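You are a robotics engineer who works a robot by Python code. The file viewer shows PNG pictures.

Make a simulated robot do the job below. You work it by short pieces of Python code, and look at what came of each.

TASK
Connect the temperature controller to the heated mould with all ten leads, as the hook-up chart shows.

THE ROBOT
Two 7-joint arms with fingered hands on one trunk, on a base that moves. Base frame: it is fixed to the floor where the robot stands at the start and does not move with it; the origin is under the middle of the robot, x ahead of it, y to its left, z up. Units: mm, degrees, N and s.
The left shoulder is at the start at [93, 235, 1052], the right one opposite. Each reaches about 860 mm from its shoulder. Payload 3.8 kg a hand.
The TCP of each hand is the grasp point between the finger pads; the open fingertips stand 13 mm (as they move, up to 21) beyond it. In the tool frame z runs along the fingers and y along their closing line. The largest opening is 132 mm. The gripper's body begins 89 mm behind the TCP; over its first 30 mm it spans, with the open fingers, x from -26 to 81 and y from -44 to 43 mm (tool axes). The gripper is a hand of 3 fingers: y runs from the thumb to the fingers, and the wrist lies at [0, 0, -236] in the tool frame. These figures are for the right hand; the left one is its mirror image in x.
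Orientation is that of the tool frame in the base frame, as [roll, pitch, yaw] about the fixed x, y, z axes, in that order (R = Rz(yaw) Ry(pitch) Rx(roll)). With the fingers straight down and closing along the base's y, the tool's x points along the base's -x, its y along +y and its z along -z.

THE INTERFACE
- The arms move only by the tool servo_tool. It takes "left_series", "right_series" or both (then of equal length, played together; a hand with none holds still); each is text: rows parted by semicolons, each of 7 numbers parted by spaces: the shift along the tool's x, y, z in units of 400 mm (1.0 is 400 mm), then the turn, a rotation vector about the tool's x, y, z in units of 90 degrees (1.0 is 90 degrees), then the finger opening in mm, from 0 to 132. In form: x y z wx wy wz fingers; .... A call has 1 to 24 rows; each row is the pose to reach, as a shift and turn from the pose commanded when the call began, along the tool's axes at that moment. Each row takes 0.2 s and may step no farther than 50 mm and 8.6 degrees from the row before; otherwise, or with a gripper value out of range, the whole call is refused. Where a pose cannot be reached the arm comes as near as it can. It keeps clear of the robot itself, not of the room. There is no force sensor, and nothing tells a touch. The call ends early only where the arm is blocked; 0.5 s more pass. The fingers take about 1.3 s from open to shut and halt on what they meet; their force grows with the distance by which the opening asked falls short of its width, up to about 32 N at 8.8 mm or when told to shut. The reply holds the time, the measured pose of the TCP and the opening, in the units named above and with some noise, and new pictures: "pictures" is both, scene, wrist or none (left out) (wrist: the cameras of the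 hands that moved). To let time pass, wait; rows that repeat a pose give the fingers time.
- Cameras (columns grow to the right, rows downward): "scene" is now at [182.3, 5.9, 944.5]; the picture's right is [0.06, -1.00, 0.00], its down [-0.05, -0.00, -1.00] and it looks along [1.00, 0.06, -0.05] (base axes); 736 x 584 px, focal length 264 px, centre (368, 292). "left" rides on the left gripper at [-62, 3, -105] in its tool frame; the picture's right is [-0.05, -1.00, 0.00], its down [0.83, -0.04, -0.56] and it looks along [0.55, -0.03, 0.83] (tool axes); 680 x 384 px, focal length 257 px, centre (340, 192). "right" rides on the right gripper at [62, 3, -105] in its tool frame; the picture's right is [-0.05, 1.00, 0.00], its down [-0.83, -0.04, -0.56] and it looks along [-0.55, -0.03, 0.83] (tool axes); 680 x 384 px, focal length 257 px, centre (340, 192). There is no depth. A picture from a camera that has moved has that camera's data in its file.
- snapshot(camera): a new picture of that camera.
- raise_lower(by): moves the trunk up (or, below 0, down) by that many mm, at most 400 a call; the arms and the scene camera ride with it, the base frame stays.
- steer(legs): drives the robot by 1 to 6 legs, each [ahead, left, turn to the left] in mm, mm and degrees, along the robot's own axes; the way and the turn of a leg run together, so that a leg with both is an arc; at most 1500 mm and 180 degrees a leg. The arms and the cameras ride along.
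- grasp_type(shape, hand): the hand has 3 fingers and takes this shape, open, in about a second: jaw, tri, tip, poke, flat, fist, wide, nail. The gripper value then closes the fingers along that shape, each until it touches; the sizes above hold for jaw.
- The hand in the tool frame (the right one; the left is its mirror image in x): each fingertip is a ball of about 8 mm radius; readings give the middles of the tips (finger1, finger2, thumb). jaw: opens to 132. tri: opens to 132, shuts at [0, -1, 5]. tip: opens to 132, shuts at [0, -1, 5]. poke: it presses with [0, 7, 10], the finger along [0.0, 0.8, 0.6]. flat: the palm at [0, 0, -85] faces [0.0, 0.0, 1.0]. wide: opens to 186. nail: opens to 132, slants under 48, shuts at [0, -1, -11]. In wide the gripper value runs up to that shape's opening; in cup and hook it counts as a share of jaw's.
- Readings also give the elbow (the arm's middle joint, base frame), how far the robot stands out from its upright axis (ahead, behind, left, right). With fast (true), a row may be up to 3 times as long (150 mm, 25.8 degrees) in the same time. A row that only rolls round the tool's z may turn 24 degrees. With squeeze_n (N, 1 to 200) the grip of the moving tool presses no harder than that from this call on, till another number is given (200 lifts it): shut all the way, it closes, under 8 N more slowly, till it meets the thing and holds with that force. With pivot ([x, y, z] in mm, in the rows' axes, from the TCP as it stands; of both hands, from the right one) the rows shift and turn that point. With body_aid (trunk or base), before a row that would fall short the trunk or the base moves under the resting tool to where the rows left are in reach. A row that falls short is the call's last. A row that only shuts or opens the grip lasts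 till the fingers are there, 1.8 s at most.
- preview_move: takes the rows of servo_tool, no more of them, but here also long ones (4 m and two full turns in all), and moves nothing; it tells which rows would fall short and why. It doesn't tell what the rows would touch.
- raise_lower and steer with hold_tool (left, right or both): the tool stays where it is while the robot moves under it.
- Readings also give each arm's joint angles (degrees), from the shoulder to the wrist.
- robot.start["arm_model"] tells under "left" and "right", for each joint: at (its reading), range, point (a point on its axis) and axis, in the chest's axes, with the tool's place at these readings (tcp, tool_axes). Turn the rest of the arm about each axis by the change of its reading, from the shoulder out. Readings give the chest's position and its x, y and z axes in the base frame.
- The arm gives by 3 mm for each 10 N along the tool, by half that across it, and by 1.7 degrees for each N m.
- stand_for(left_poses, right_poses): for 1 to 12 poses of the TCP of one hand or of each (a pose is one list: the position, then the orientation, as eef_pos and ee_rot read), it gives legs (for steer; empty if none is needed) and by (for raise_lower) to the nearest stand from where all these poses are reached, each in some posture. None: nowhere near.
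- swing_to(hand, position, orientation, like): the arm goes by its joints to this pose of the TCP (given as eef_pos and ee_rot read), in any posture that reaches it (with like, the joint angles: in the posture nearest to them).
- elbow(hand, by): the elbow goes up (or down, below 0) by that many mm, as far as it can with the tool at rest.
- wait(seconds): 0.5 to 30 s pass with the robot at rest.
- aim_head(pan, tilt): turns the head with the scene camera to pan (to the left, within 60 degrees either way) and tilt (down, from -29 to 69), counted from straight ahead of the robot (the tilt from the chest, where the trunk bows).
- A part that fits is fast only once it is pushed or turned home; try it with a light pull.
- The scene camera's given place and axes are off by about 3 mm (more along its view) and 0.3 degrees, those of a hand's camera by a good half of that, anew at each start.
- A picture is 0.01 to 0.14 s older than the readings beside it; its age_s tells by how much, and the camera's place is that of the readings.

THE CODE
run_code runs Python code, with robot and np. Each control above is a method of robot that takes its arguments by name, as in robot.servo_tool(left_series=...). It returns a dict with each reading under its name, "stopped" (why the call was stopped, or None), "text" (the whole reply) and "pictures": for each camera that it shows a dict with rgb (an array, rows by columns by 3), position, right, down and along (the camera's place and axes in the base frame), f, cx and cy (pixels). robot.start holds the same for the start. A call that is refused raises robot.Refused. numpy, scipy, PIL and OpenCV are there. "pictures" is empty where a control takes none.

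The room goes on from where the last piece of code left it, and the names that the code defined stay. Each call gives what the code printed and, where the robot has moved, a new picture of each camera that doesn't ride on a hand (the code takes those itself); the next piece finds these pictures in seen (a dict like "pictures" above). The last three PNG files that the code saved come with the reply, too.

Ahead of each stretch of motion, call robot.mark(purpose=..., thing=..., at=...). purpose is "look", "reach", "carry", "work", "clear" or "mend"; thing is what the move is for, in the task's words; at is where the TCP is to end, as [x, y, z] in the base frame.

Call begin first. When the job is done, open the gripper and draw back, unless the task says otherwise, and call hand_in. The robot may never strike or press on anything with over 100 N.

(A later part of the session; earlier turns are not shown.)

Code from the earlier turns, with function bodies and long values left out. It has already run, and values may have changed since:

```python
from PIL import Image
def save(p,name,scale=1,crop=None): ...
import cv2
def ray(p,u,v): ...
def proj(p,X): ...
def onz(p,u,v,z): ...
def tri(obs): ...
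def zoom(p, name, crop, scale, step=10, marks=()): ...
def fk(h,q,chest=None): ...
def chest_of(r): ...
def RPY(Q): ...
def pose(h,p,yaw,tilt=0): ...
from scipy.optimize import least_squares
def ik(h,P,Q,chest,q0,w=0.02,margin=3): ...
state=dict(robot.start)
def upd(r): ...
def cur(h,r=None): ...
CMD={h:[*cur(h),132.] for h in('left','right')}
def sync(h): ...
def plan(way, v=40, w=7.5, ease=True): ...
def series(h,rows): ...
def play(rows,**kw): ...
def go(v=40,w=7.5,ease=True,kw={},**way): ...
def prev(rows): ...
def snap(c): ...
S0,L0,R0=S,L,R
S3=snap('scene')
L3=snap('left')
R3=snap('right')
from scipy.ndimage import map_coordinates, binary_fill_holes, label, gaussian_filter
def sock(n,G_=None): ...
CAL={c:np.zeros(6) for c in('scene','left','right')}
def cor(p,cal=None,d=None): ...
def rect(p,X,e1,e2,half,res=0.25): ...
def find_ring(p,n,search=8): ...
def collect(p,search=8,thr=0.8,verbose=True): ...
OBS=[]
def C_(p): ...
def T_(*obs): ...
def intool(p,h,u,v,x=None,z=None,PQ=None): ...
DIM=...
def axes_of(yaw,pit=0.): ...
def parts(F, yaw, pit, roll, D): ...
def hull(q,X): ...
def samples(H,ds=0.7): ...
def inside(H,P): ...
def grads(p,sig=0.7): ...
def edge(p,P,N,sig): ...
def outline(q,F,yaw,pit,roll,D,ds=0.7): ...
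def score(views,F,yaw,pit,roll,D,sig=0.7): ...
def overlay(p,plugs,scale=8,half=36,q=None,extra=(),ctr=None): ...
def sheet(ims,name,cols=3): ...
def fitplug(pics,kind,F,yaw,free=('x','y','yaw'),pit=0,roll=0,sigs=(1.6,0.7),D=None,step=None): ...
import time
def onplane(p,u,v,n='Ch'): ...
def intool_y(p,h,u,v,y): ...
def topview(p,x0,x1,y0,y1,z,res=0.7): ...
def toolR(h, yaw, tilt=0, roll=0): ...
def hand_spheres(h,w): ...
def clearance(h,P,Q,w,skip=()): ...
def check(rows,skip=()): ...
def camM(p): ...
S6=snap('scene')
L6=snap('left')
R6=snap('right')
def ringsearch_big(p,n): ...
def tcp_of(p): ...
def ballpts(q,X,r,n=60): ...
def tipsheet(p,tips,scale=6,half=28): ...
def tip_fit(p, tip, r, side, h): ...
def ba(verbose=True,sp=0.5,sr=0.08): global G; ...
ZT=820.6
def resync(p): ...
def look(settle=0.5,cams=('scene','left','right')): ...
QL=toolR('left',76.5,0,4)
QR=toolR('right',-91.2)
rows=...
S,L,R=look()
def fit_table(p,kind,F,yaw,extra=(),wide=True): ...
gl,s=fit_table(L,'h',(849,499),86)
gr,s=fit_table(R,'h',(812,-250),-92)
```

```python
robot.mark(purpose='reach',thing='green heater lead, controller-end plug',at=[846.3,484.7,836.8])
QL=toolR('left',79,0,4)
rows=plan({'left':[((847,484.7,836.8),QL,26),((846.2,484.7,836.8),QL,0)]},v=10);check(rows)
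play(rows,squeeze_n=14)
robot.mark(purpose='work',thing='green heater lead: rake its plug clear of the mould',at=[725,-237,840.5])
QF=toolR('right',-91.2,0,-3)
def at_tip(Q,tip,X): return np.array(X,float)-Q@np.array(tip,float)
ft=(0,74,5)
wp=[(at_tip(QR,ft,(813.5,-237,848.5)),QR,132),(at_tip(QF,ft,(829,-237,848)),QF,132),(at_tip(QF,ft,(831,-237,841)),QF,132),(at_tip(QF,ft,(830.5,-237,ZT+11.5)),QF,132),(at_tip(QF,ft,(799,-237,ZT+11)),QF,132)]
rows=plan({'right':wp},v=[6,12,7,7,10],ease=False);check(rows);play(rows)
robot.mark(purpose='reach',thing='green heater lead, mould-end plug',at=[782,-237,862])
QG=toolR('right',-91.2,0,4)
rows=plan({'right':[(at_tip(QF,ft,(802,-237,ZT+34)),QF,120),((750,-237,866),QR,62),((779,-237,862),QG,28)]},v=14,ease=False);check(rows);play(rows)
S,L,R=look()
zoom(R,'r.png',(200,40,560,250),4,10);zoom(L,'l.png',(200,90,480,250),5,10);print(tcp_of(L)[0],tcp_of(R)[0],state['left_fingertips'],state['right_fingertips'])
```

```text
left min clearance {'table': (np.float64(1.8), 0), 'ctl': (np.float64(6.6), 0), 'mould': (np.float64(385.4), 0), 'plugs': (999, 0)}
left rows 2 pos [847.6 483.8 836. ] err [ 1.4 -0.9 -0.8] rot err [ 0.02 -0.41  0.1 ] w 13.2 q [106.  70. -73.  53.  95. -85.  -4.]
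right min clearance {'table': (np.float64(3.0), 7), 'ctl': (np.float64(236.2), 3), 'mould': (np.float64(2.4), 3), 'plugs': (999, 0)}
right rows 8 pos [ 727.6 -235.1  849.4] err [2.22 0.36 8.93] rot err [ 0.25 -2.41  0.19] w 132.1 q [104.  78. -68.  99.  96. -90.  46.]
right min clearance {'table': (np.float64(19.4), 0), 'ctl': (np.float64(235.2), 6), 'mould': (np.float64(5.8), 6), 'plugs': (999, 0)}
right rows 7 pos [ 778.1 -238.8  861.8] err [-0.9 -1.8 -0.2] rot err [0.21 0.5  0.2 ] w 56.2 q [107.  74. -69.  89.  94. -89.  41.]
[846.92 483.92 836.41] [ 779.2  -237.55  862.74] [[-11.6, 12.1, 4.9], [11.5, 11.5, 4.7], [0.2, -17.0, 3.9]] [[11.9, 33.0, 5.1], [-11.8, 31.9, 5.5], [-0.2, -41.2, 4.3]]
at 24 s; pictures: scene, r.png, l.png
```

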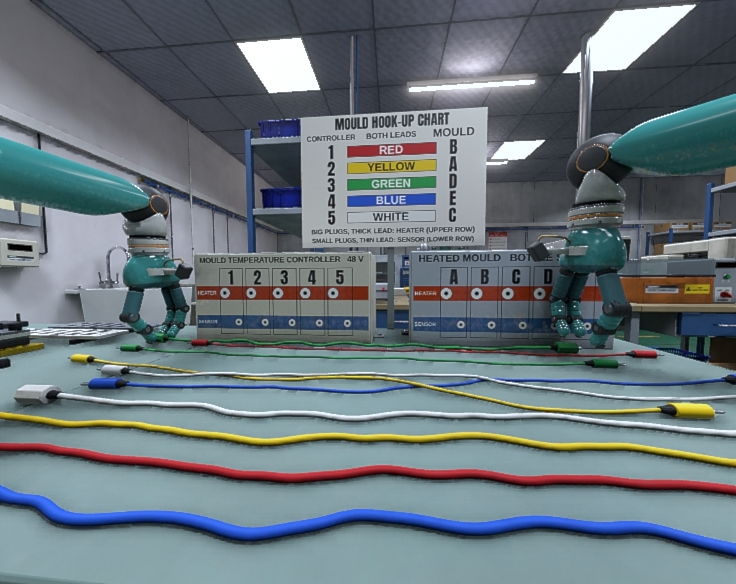

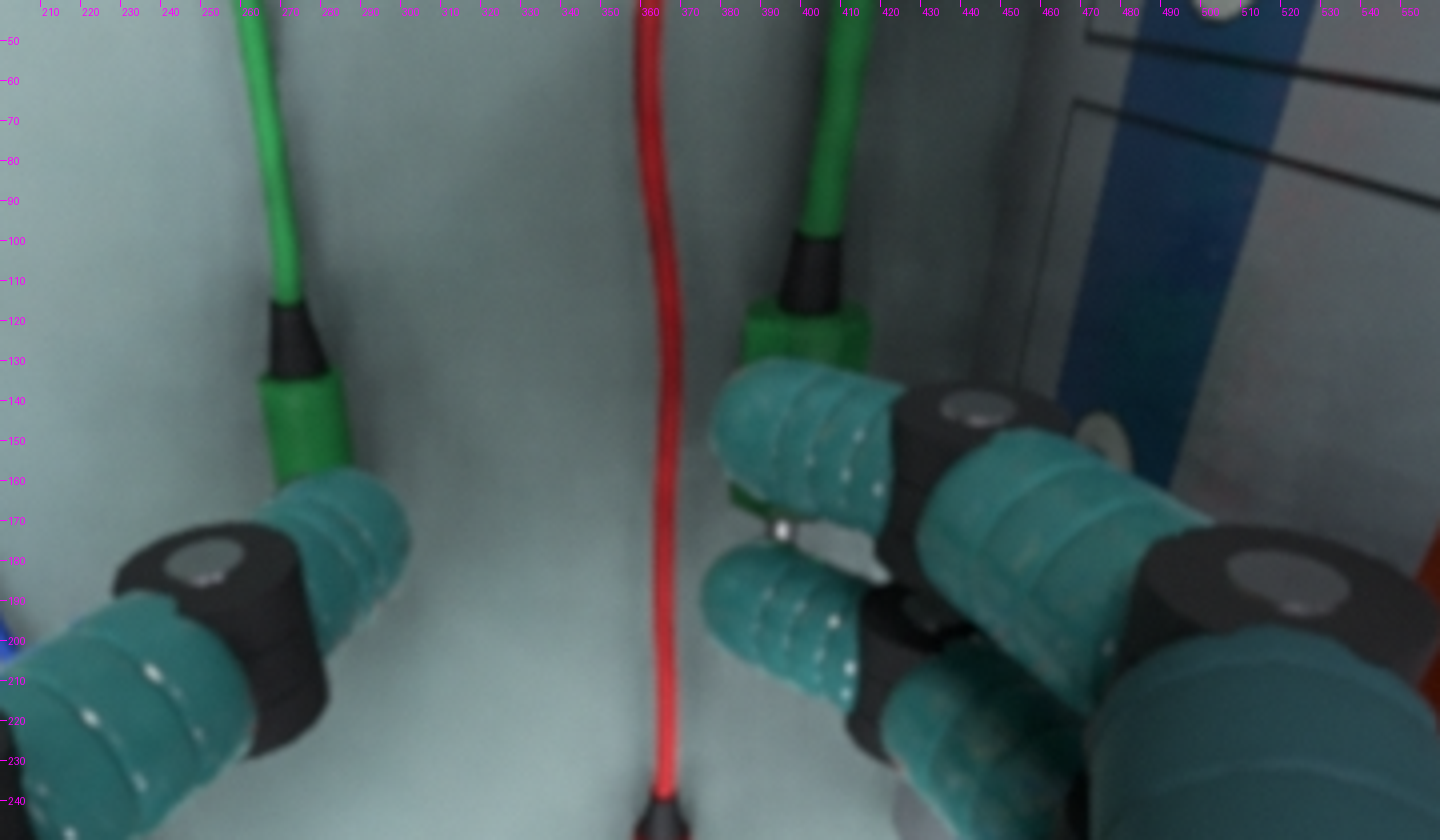

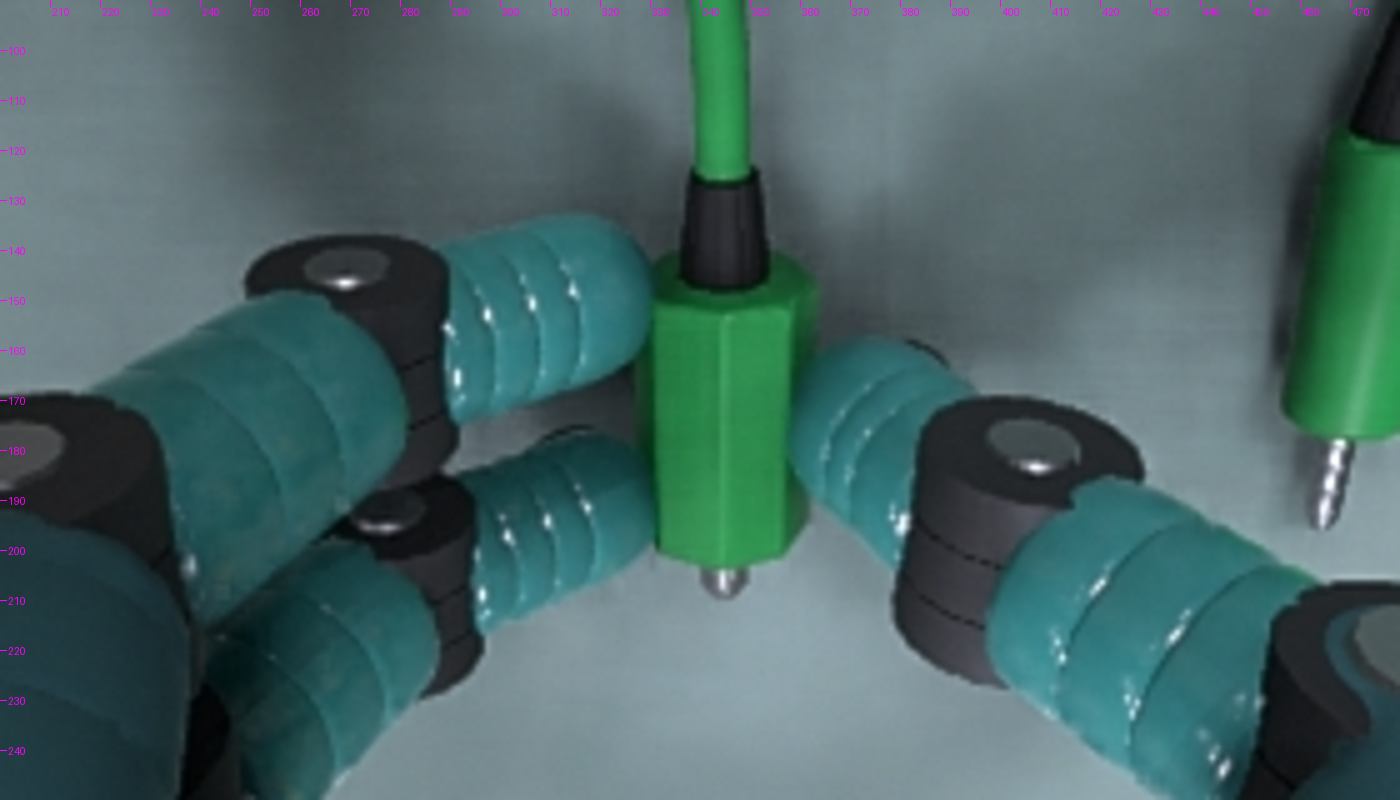

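```python
gr,s=fit_table(R,'h',(813,-250),-92);print(gr[:4],s)
o=collect(R,4)
zoom(R,'r.png',(340,70,500,200),8,10); overlay(R,[gr],8,60).save('a.png')
print([onz(C_(R),u,v,ZT+1.5) for u,v in[(362,50),(367,120),(366,180),(366,238)]])
```

```text
(array([ 805.95, -250.37,  829.1 ]), np.float64(-93.48770382785864), 0, 22.5) 2.7446716514802083

[array([ 795.26, -189.98,  822.1 ]), array([ 797.26, -224.95,  822.1 ]), array([ 796.08, -264.29,  822.1 ]), array([ 795.29, -315.38,  822.1 ])]
at 24 s; pictures: r.png, a.png
```

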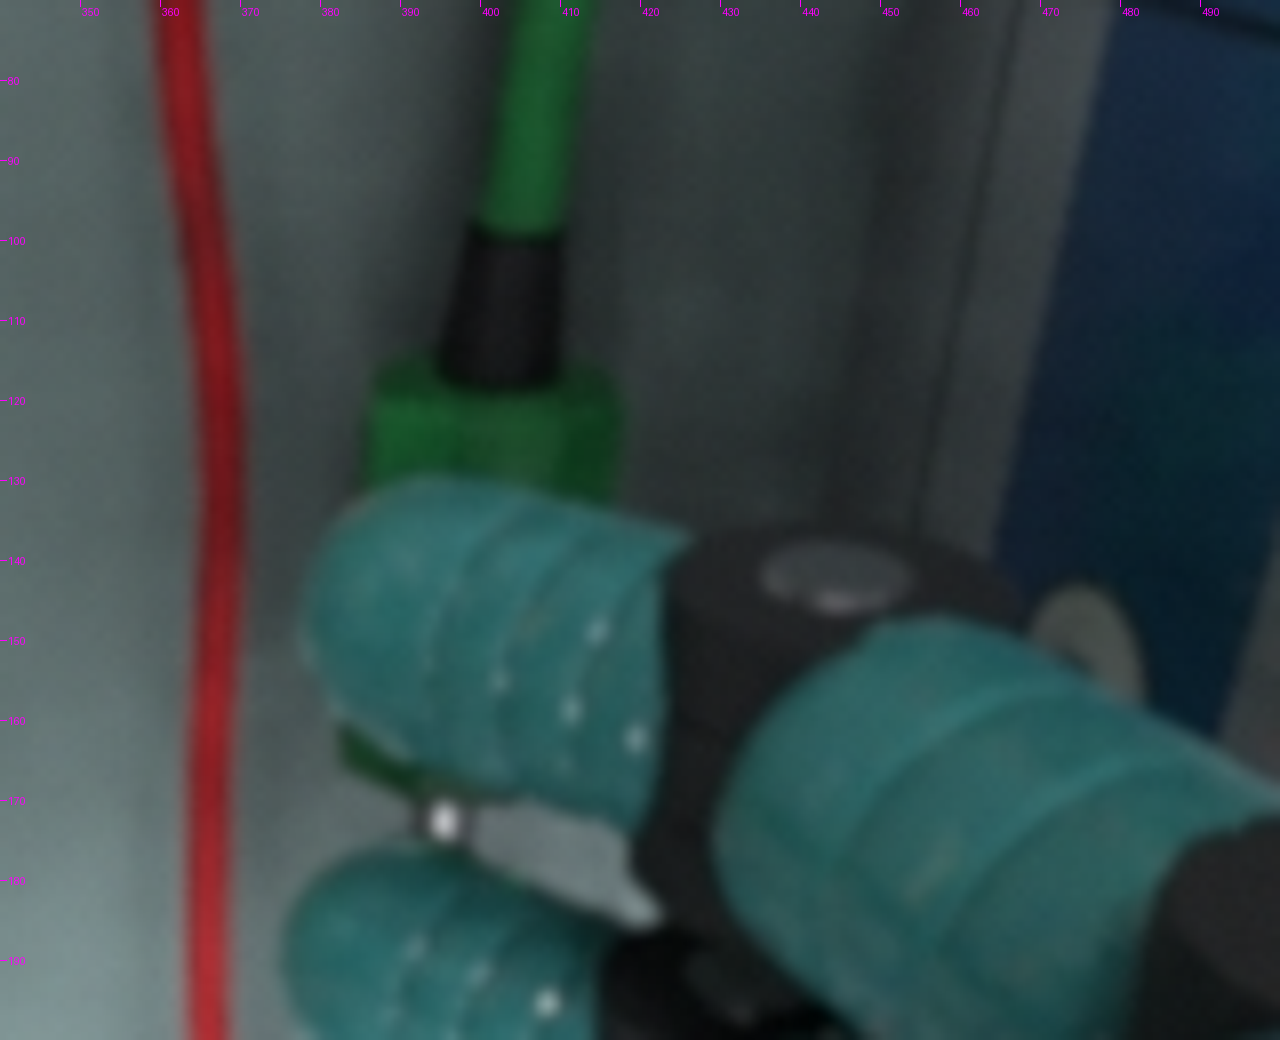

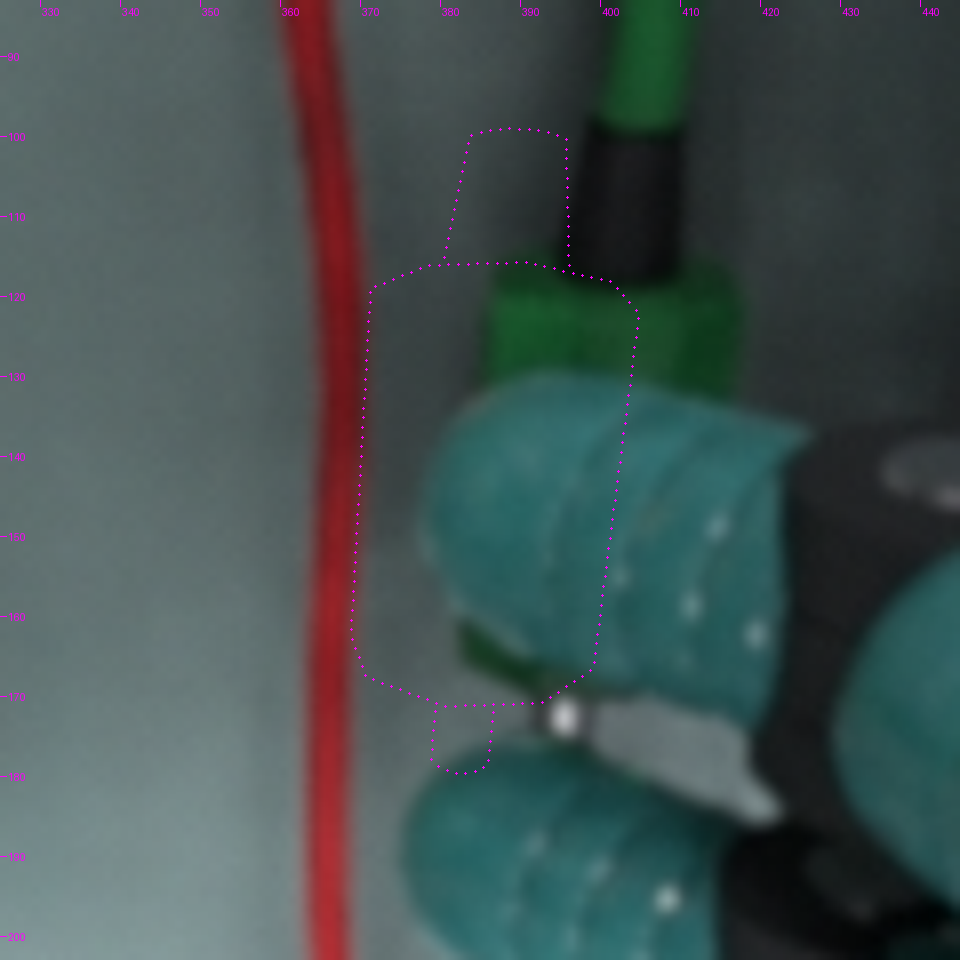

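```python
from scipy.ndimage import binary_dilation, binary_opening
def fingermask(p):
    if 'mask' not in p:
        hsv=cv2.cvtColor(cv2.GaussianBlur(p['rgb'],(0,0),0.8),cv2.COLOR_RGB2HSV_FULL).astype(float);H=hsv[...,0]*360/256
        m=(H>163)&(H<200)&(hsv[...,1]>255*.36)
        m=binary_opening(m,iterations=2 if p['cam']!='scene' else 1);p['mask']=1-np.clip(gaussian_filter(binary_dilation(m,iterations=2 if p['cam']!='scene' else 1).astype(np.float32),0.8)*1.3,0,1)
    return p['mask']
def grads(p,sig=0.7):
    key='G%.1f'%sig
    if key not in p:
        im=np.sqrt(p['rgb'].astype(np.float32)*255); m=im.mean(-1,keepdims=True); im=0.6*m+1.6*(im-m)
        w=fingermask(p)[...,None]
        if sig>1.0:
            base=[gaussian_filter(im,(.7,.7,0),order=o)*w for o in((0,1,0),(1,0,0))];s2=np.sqrt(sig**2-.49)
            p[key]=[gaussian_filter(b,(s2,s2,0)) for b in base]
        else: p[key]=[gaussian_filter(im,(sig,sig,0),order=o)*w for o in((0,1,0),(1,0,0))]
    return p[key]
S,L,R=look(0)
gr,s=fit_table(R,'h',(813.5,-250),-92,wide=False);print(gr[:4],s)
overlay(R,[gr],5,(100,70)).save('a.png'); Image.fromarray((fingermask(R)*255).astype(np.uint8)).save('b.png')
```

```text
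(array([ 814.32, -251.16,  829.1 ]), np.float64(-92.17150432821083), 0, 22.5) 2.1398543901522626
at 24 s; pictures: a.png, b.png
```

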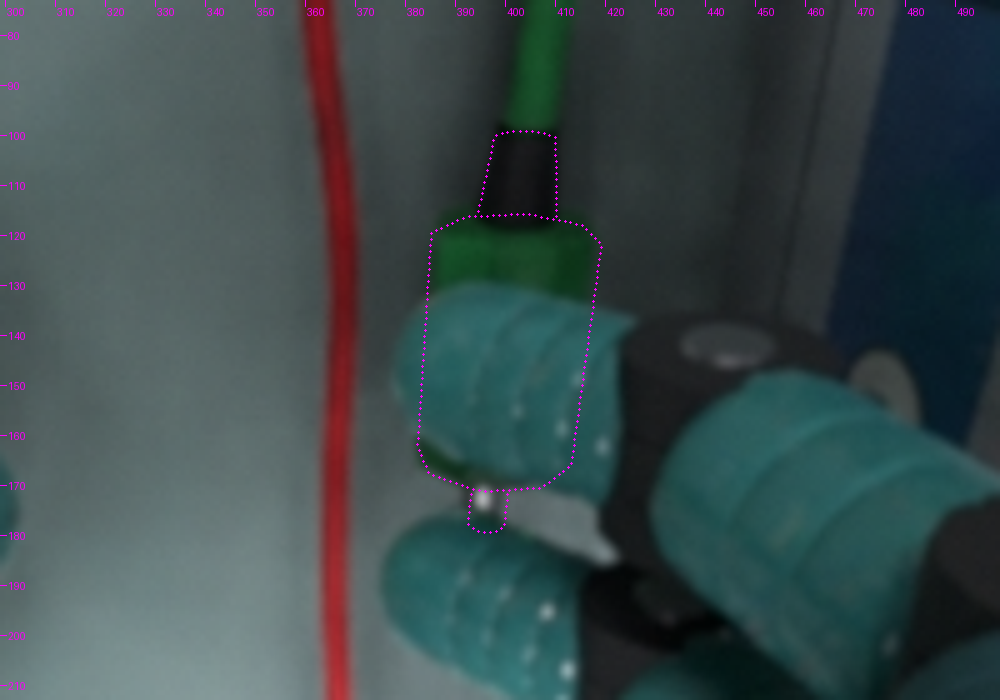

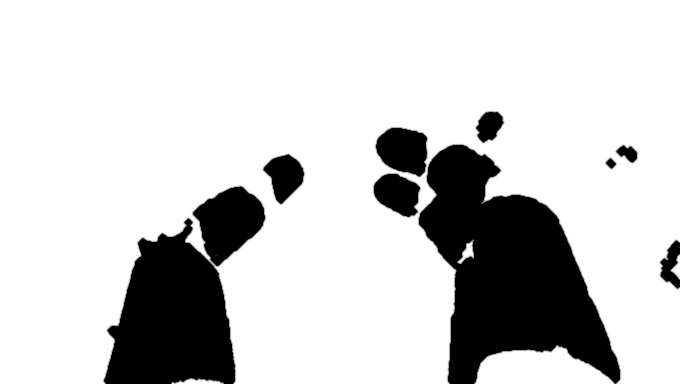

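```python
robot.mark(purpose='mend',thing='green heater lead: rake its plug clear of the mould',at=[725,-237,840.5])
QF=toolR('right',-91.2,0,-2.5)
P1=at_tip(QF,ft,(828,-237.5,857))
rows={'right':[(np.array([766,-237.5,864.]),QR,60),(P1,QF,100),(P1,QF,132)]}
check(rows);play(rows)
S,L,R=look();P,Q=tcp_of(R);print('tip',P+Q@np.array(ft));collect(R,4)
zoom(R,'r.png',(420,60,620,230),6,10)
```

```text
right min clearance {'table': (np.float64(28.4), 2), 'ctl': (np.float64(237.2), 0), 'mould': (np.float64(5.3), 2), 'plugs': (999, 0)}
right rows 3 pos [ 752.8 -237.6  863.4] err [-1.5  -1.64 -1.82] rot err [-0.2 -0.2 -0.3] w 131.2 q [107.  74. -69.  90.  97. -94.  42.]
tip [ 827.19 -239.53  855.7 ]
at 26 s; pictures: scene, r.png
```

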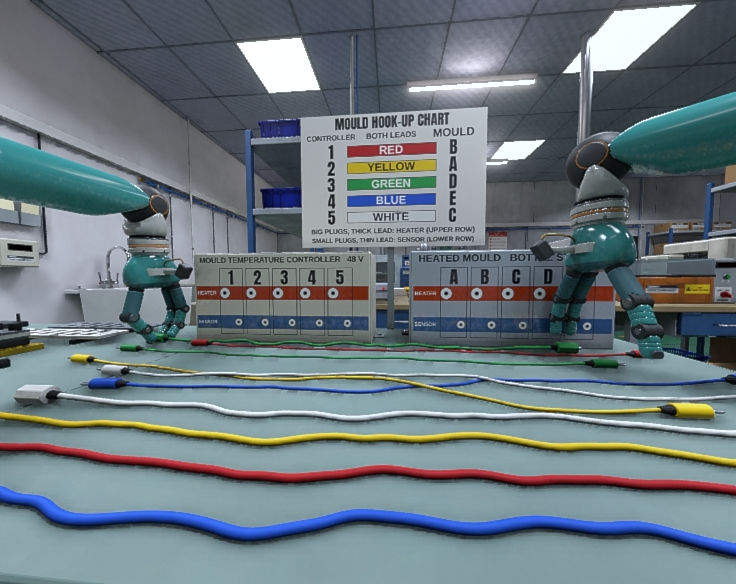

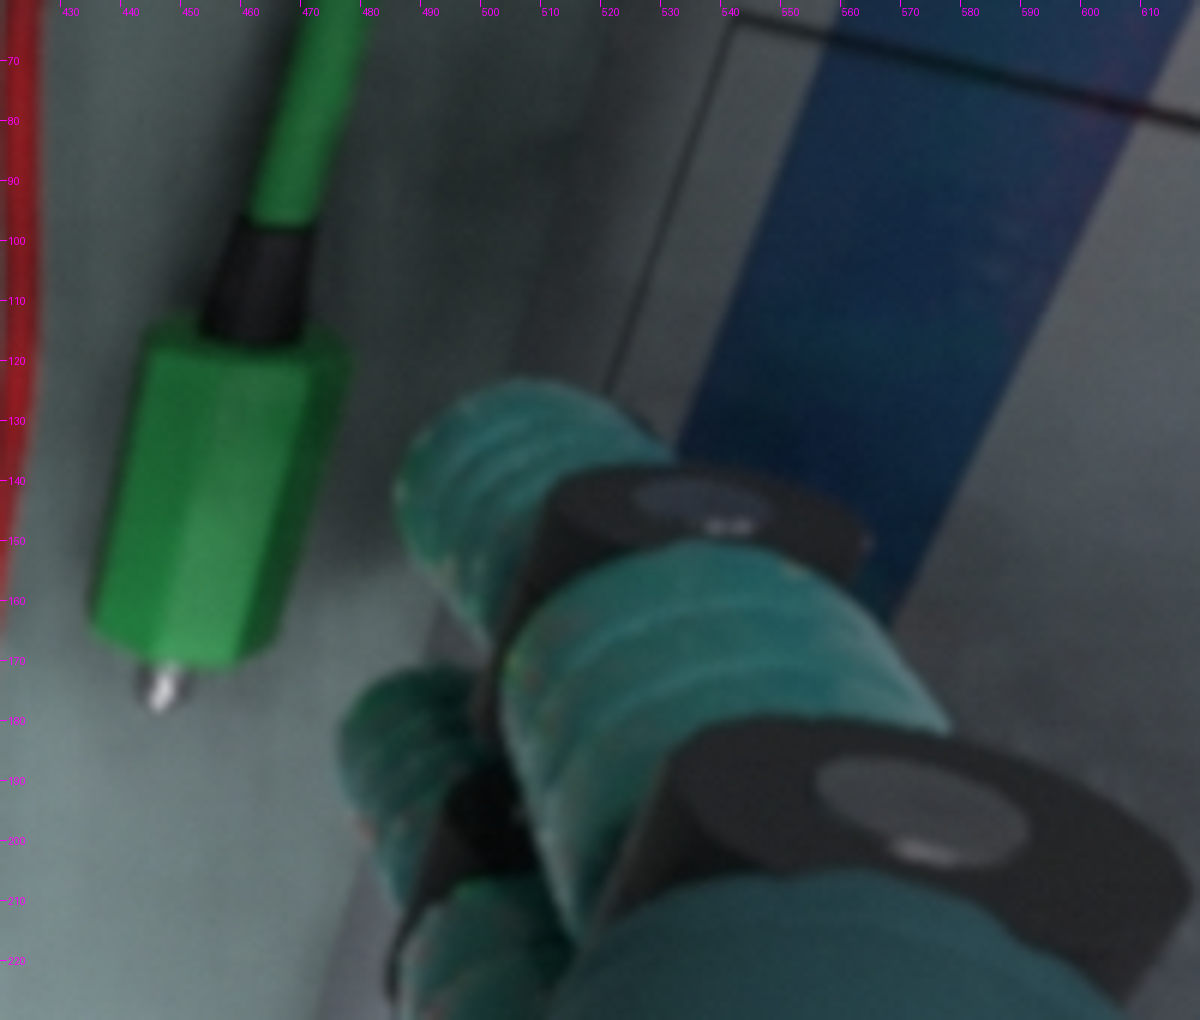

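```python
gr,s=fit_table(R,'h',(814,-251),-92,wide=False);print(gr[:4],s)
rows={'right':[(at_tip(QF,ft,(831.6,-238,z)),QF,132) for z in(851,843,836,ZT+11.5)]}
check(rows);play(rows)
S,L,R=look(0.2);P,Q=tcp_of(R);tip=P+Q@np.array(ft);print('tip',tip)
zoom(R,'a.png',(420,60,620,230),5,10)
if tip[2]<ZT+16:
    rows={'right':[(at_tip(QF,ft,(x,-238,ZT+11)),QF,132) for x in(826,818,809,802,798)]};play(rows)
    S,L,R=look(0.2);P,Q=tcp_of(R);print('tip',P+Q@np.array(ft))
    zoom(R,'r.png',(360,40,620,280),4,10)
```

```text
(array([ 814.98, -251.89,  829.1 ]), np.float64(-92.25307810347957), 0, 22.5) 3.4225997356537707
right min clearance {'table': (np.float64(3.5), 3), 'ctl': (np.float64(237.2), 0), 'mould': (np.float64(1.7), 0), 'plugs': (999, 0)}
right rows 4 pos [ 757.6 -234.2  840.8] err [-0.3   2.26  0.48] rot err [-0.1 -0.2  0.2] w 131.5 q [105.  73. -71.  89.  96. -91.  42.]
tip [ 831.46 -236.11  833.28]
right rows 5 pos [ 723.8 -237.6  838.5] err [-0.5  -1.14 -1.32] rot err [ 0.3  -0.11  0.3 ] w 131.5 q [103.  78. -69.  98.  97. -90.  45.]
tip [ 797.41 -238.23  831.86]
at 30 s; pictures: scene, a.png, r.png
```

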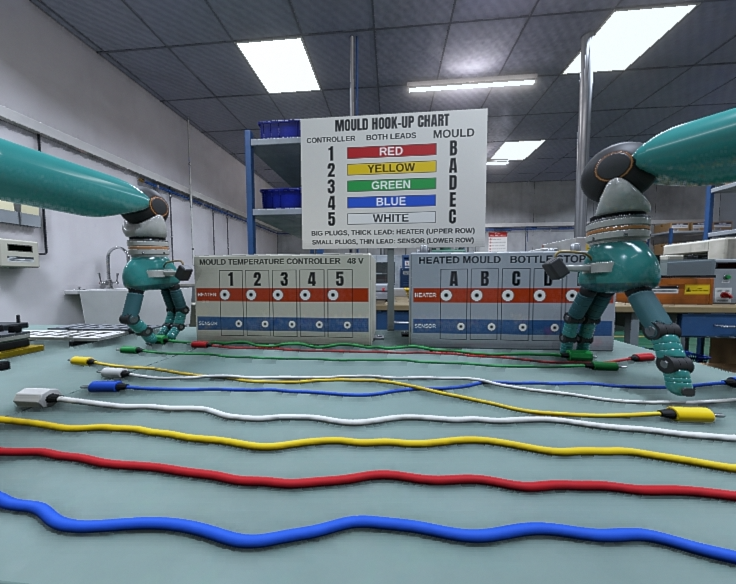

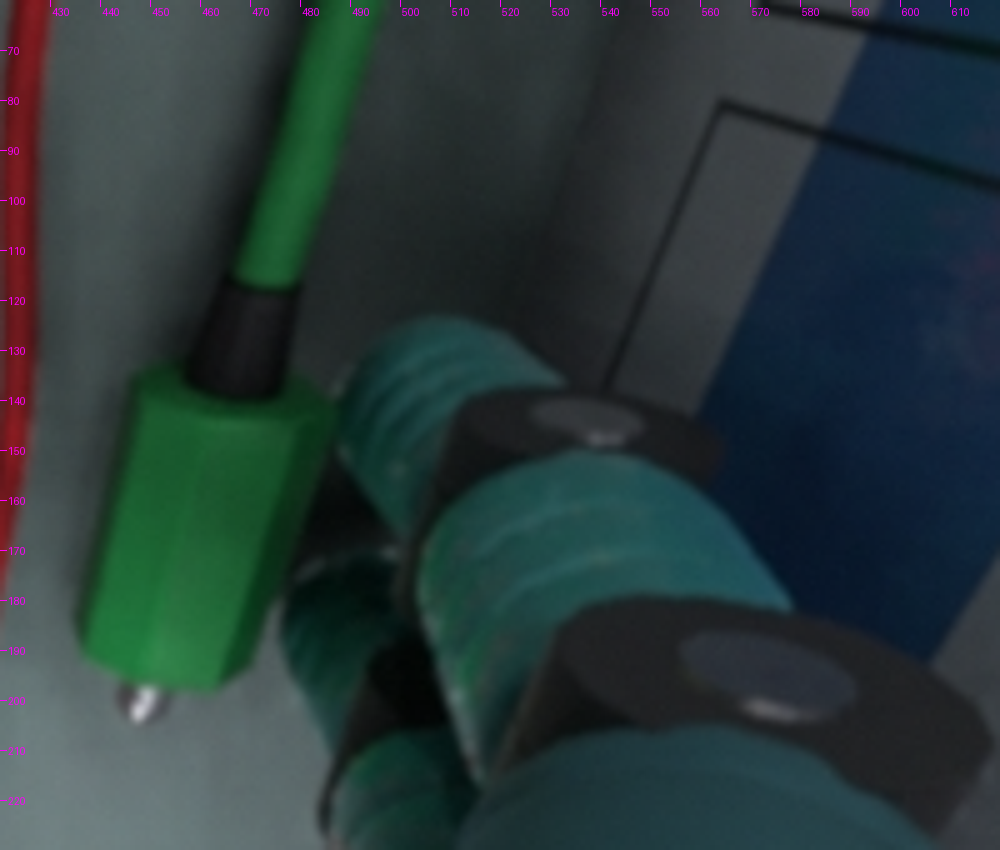

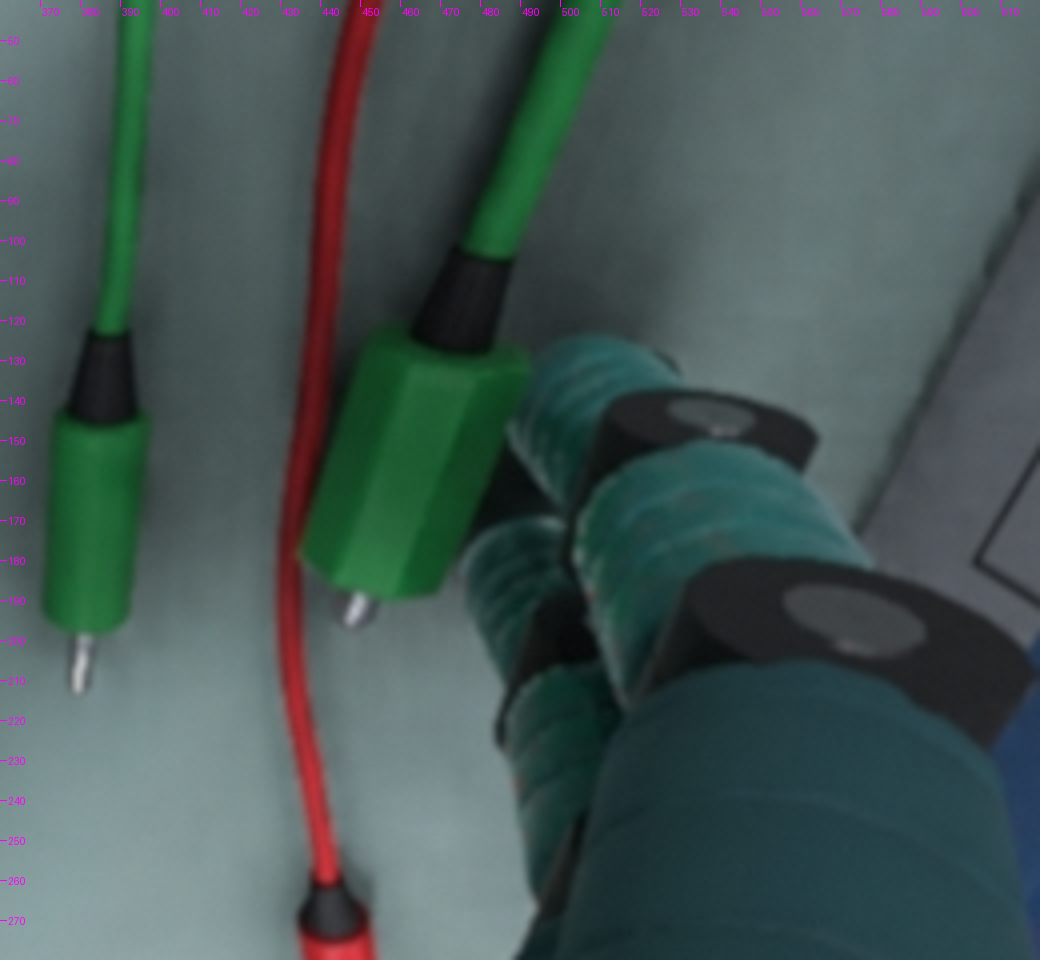

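```python
gr,s=fit_table(R,'h',(780,-248),-96,wide=False);print(gr[:4],s)
robot.mark(purpose='reach',thing='green heater lead, mould-end plug',at=[780,-235,836])
QG=toolR('right',-93,0,2)
rows={'right':[(at_tip(QF,ft,(800,-238,ZT+22)),QF,126),(np.array([729,-237,860.]),QR,100),(np.array([740,-236.5,864.]),QR,78),(np.array([753,-236,864.]),QG,56),(np.array([766,-235.5,863.]),QG,36),(np.array([776,-235,860.]),QG,27),(np.array([780,-235,858.]),QG,27)]}
check(rows);play(rows,squeeze_n=14)
S,L,R=look()
gr,s=fit_table(R,'h',gr[0],gr[1],wide=False);print(gr[:4],s,tcp_of(R)[0]);overlay(R,[gr],5,(110,80)).save('a.png')
```

```text
(array([ 779.05, -246.92,  829.1 ]), np.float64(-93.57256487025377), 0, 22.5) 3.4331250781502964
right min clearance {'table': (np.float64(14.1), 0), 'ctl': (np.float64(231.4), 6), 'mould': (np.float64(2.9), 6), 'plugs': (999, 0)}
right rows 7 pos [ 782.  -237.2  856.6] err [ 2.  -2.2 -1.4] rot err [-0.19  0.11  0.2 ] w 44.2 q [106.  72. -68.  87.  93. -91.  43.]
(array([ 781.39, -248.55,  829.1 ]), np.float64(-87.00185681379915), 0, 22.5) 3.0003778963474206 [ 781.97 -235.2   857.02]
at 32 s; pictures: scene, a.png
```

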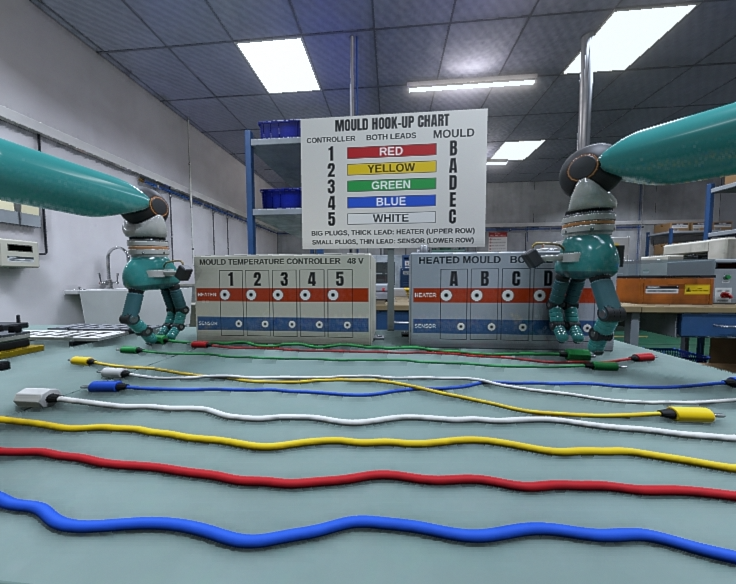

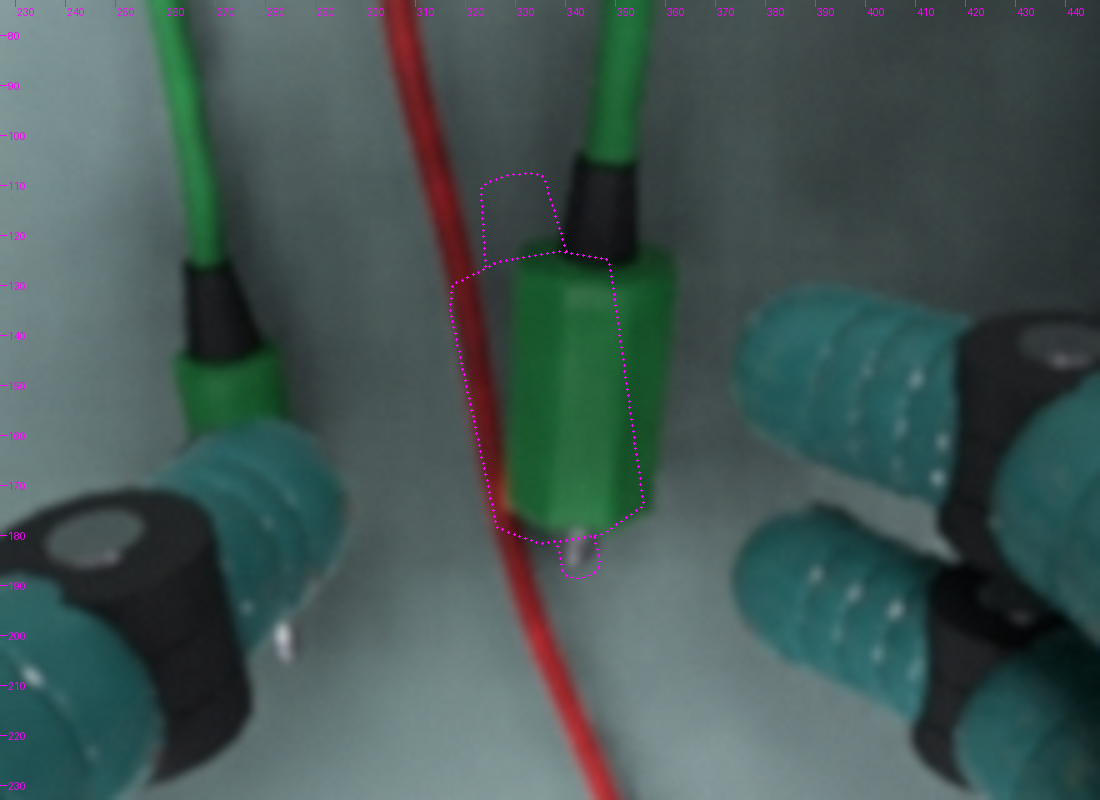

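```python
from scipy.special import erf
def feat(p,col):
    k='f_'+col
    if k not in p:
        a=cv2.GaussianBlur(p['rgb'].astype(np.float32),(0,0),0.4);r,g,b=a[...,0],a[...,1],a[...,2]
        if col=='green': f=(g-np.maximum(r,b))/(g+15)/0.38
        elif col=='red': f=(r-np.maximum(g,b))/(r+15)/0.6
        elif col=='blue': f=((b-np.maximum(r,g))/(b+15)-0.05)/0.5
        elif col=='yellow': f=(np.minimum(r,g)-b)/(r+15)/0.55
        else: f=np.clip(((r+5)/(g+5)-0.89)/0.08,0,1)*np.clip((g-55)/30,0,1)*np.clip((0.3-(r-b)/(r+15))/0.15,0,1)
        p[k]=np.clip(f,0,1)
    if 'f_dark' not in p: p['f_dark']=np.clip((75-p['rgb'].astype(np.float32).max(-1))/35,0,1)
    return p[k]
def cover(H,U,V,sig):
    A=H;B=np.roll(H,-1,0);T=B-A;Ln=np.linalg.norm(T,axis=1);k=Ln>1e-4;A,T=A[k],T[k]/Ln[k,None];N=np.c_[T[:,1],-T[:,0]]
    if ((H.mean(0)-A[0])@N[0])>0: N=-N
    d=((U[:,None]-A[:,0])*N[:,0]+(V[:,None]-A[:,1])*N[:,1]).max(1)
    return 0.5*(1-erf(d/(sig*1.4142)))
PSF={'left':0.75,'right':1.05,'scene':0.65}
def regres(p,q,col,D,pose0,margin):
    pr=parts(*pose0,D);H=hull(q,np.r_[pr['body'],pr['cone']]);h,w=p['rgb'].shape[:2]
    u0,v0=np.maximum(H.min(0)-margin,0).astype(int);u1,v1=np.minimum(H.max(0)+margin+1,[w,h]).astype(int)
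    V,U=np.mgrid[v0:v1,u0:u1];U=U.ravel()+.5;V=V.ravel()+.5;k=cover(H,U,V,margin/2.)>0.03
    U,V=U[k],V[k];I=(V.astype(int),U.astype(int));f=feat(p,col)[I];dk=p['f_dark'][I];wt=fingermask(p)[I]
    f_,_,_=axes_of(pose0[1],pose0[2]);tail=hull(q,parts(pose0[0]-f_*(D['L']+D['cl']-1),pose0[1],pose0[2],0,dict(D,L=25,r=D['c1']+1.5))['body'])
    wt=wt*(1-cover(tail,U,V,1.))
    wc=wt*cover(hull(q,pr['cone']),U,V,max(margin/2.,2))**.3*(0.5 if p['cam']!='scene' else 0)
    def res(pose,sig):
        pr=parts(*pose,D);s=np.hypot(sig,PSF[p['cam']]);cb=cover(hull(q,pr['body']),U,V,s);cc=cover(hull(q,pr['cone']),U,V,s)
        rear=(q['position']-(pose[0]-axes_of(pose[1],pose[2])[0]*D['L']))@axes_of(pose[1],pose[2])[0]<0
        mb=cb*(1-cc) if rear else cb; mc=cc if rear else cc*(1-cb)
        return np.r_[wt*(mb-f),wc*(mc-dk)]
    return res
def fitcol(pics,kind,col,F,yaw,pit=0,roll=22.5,free=('x','y','yaw'),stages=((14,3.),(6,1.),(4,0.)),prior=None,qs=None):
    D=DIM[kind];val=dict(x=F[0],y=F[1],z=F[2],yaw=yaw,pit=pit,roll=roll);qs=qs or [C_(p) for p in pics]
    def un(x):
        v=dict(val);v.update(zip(free,x));return np.array([v['x'],v['y'],v['z']]),v['yaw'],v['pit'],v['roll']
    x=np.array([val[k] for k in free],float)
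    for mg,sg in stages:
        rs=[regres(p,q,col,D,un(x),mg if p['cam']!='scene' else max(3,mg/2.5)) for p,q in zip(pics,qs)]
        def f(x):
            r=[r_(un(x),sg if p['cam']!='scene' else sg/2.5) for r_,p in zip(rs,pics)]
            if prior: r.append(np.atleast_1d(prior(*un(x))))
            return np.concatenate(r)
        s=least_squares(f,x,diff_step=None,jac=lambda x:np.array([(f(x+e)-f(x-e))/0.1 for e in np.eye(len(x))*0.05]).T,max_nfev=15,xtol=1e-6);x=s.x
    return un(x)+(D,),float(np.sqrt((s.fun**2).mean()))
def fit_table(p,kind,col,F,yaw,**k): return fitcol([p],kind,col,[F[0],F[1],ZT+(8.5 if kind=='h' else 5.55)],yaw,**k)
t0=time.time();gr,s=fit_table(R,'h','green',(780,-247),-93);print(gr[:4],s,time.time()-t0)
g2,s=fit_table(R6,'s','green',(744,-254),-90);print(g2[:4],s)
g3,s=fit_table(R3,'s','white',(652,-330),-90);print(g3[:4],s)
g4,s=fit_table(L3,'h','white',(605,410),90);print(g4[:4],s)
sheet([overlay(R,[gr],5,50),overlay(R6,[g2],5,50),overlay(R3,[g3],8,31),overlay(L3,[g4],8,31)],'a.png',2)
```

```text
(array([ 782.78, -246.48,  829.1 ]), np.float64(-99.30568307759461), 0, 22.5) 0.10362696806272086 0.8808484077453613
(array([ 744.08, -253.55,  826.15]), np.float64(-93.07117000656808), 0, 22.5) 0.09342816968325407
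(array([ 651.41, -330.71,  826.15]), np.float64(-88.22371732809722), 0, 22.5) 0.15480666421996034
(array([605.25, 407.74, 829.1 ]), np.float64(89.61201546033048), 0, 22.5) 0.1290618518348718
at 32 s; pictures: a.png
```

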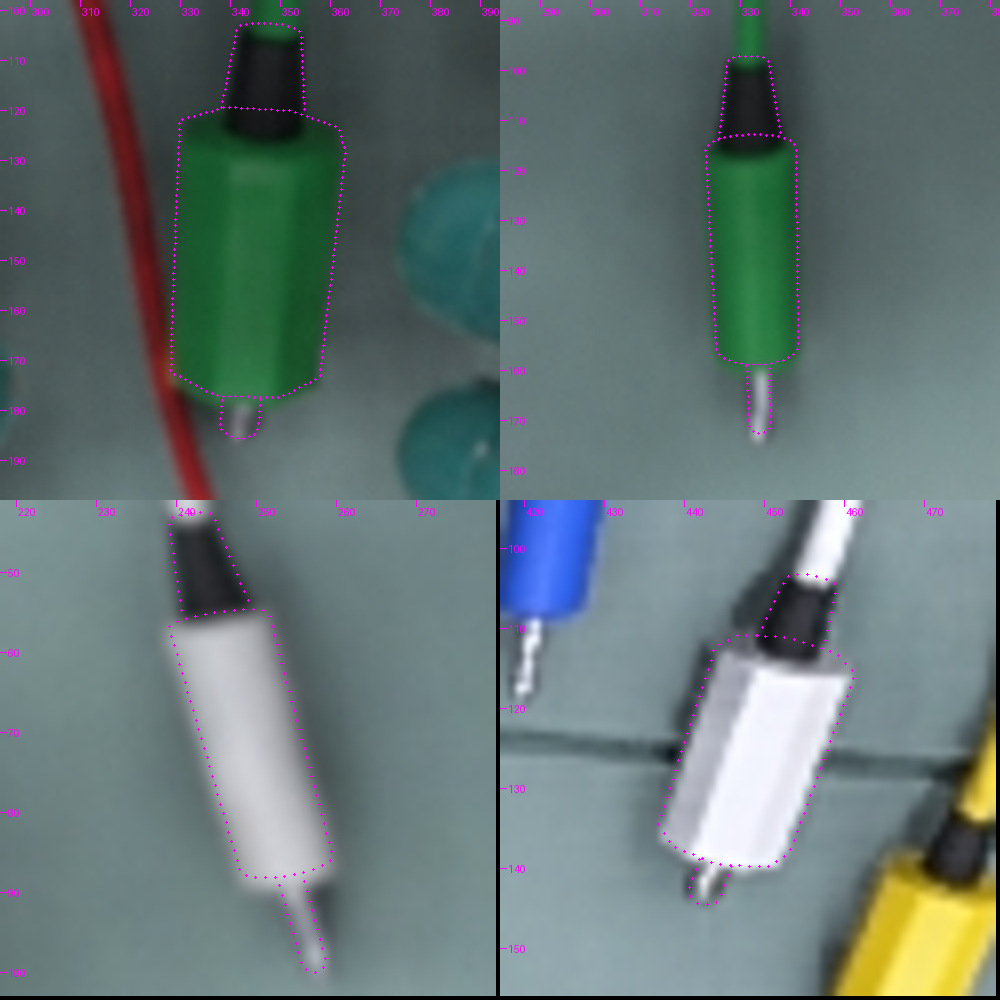

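```python
QG=toolR('right',-94,0,3);PG=np.array([782,-233.6,836.2])
rows={'right':[(PG+[0,0,13],QG,30),(PG+[0,0,5],QG,30),(PG,QG,30),(PG,QG,0)]};check(rows);play(rows,squeeze_n=14)
robot.mark(purpose='carry',thing='green heater lead, out of the way of the sensor row',at=[572,-165,838])
pl=CMD['left'][0];pr=CMD['right'][0];QL=CMD['left'][1]
rows={'left':[(pl+[-1,0,7],QL,0),(pl+[-4,0,17],QL,0),(pl+[-10,-1,32],QL,0)],'right':[(pr+[0,0,7],QG,0),(pr+[-2,1,17],QG,0),(pr+[-6,3,32],QG,0)]};check(rows);play(rows,squeeze_n=14)
S,L,R=look()
save(L,'l.png',1.6);save(R,'r.png',1.6);print(state['left_fingertips'],state['right_fingertips'])
```

```text
right min clearance {'table': (np.float64(1.3), 2), 'ctl': (np.float64(229.7), 0), 'mould': (np.float64(1.3), 0), 'plugs': (999, 0)}
right rows 4 pos [ 781.  -233.3  836.3] err [-1.   0.3  0.1] rot err [ 0.4  -0.03  0.  ] w 13.6 q [105.  72. -71.  88.  92. -86.  44.]
left min clearance {'table': (np.float64(9.3), 0), 'ctl': (np.float64(8.2), 0), 'mould': (np.float64(384.5), 2), 'plugs': (999, 0)}
right min clearance {'table': (np.float64(9.1), 0), 'ctl': (np.float64(228.4), 2), 'mould': (np.float64(4.5), 0), 'plugs': (999, 0)}
left rows 3 pos [837.4 482.7 867.3] err [ 0.6  -0.29 -1.29] rot err [ 0.09 -0.05  0.06] w 12.3 q [108.  73. -72.  57.  95. -89.  -2.]
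right rows 3 pos [ 775.7 -229.7  867.2] err [-0.3  0.9 -1. ] rot err [ 0.4  -0.03  0.  ] w 13.3 q [107.  73. -69.  90.  94. -90.  46.]
[[-11.8, 13.4, 6.6], [11.5, 11.5, 4.7], [0.2, -17.0, 3.9]] [[11.9, 14.7, 4.9], [-12.2, 14.4, 5.3], [0.2, -14.7, 3.7]]
at 35 s; pictures: scene, l.png, r.png
```

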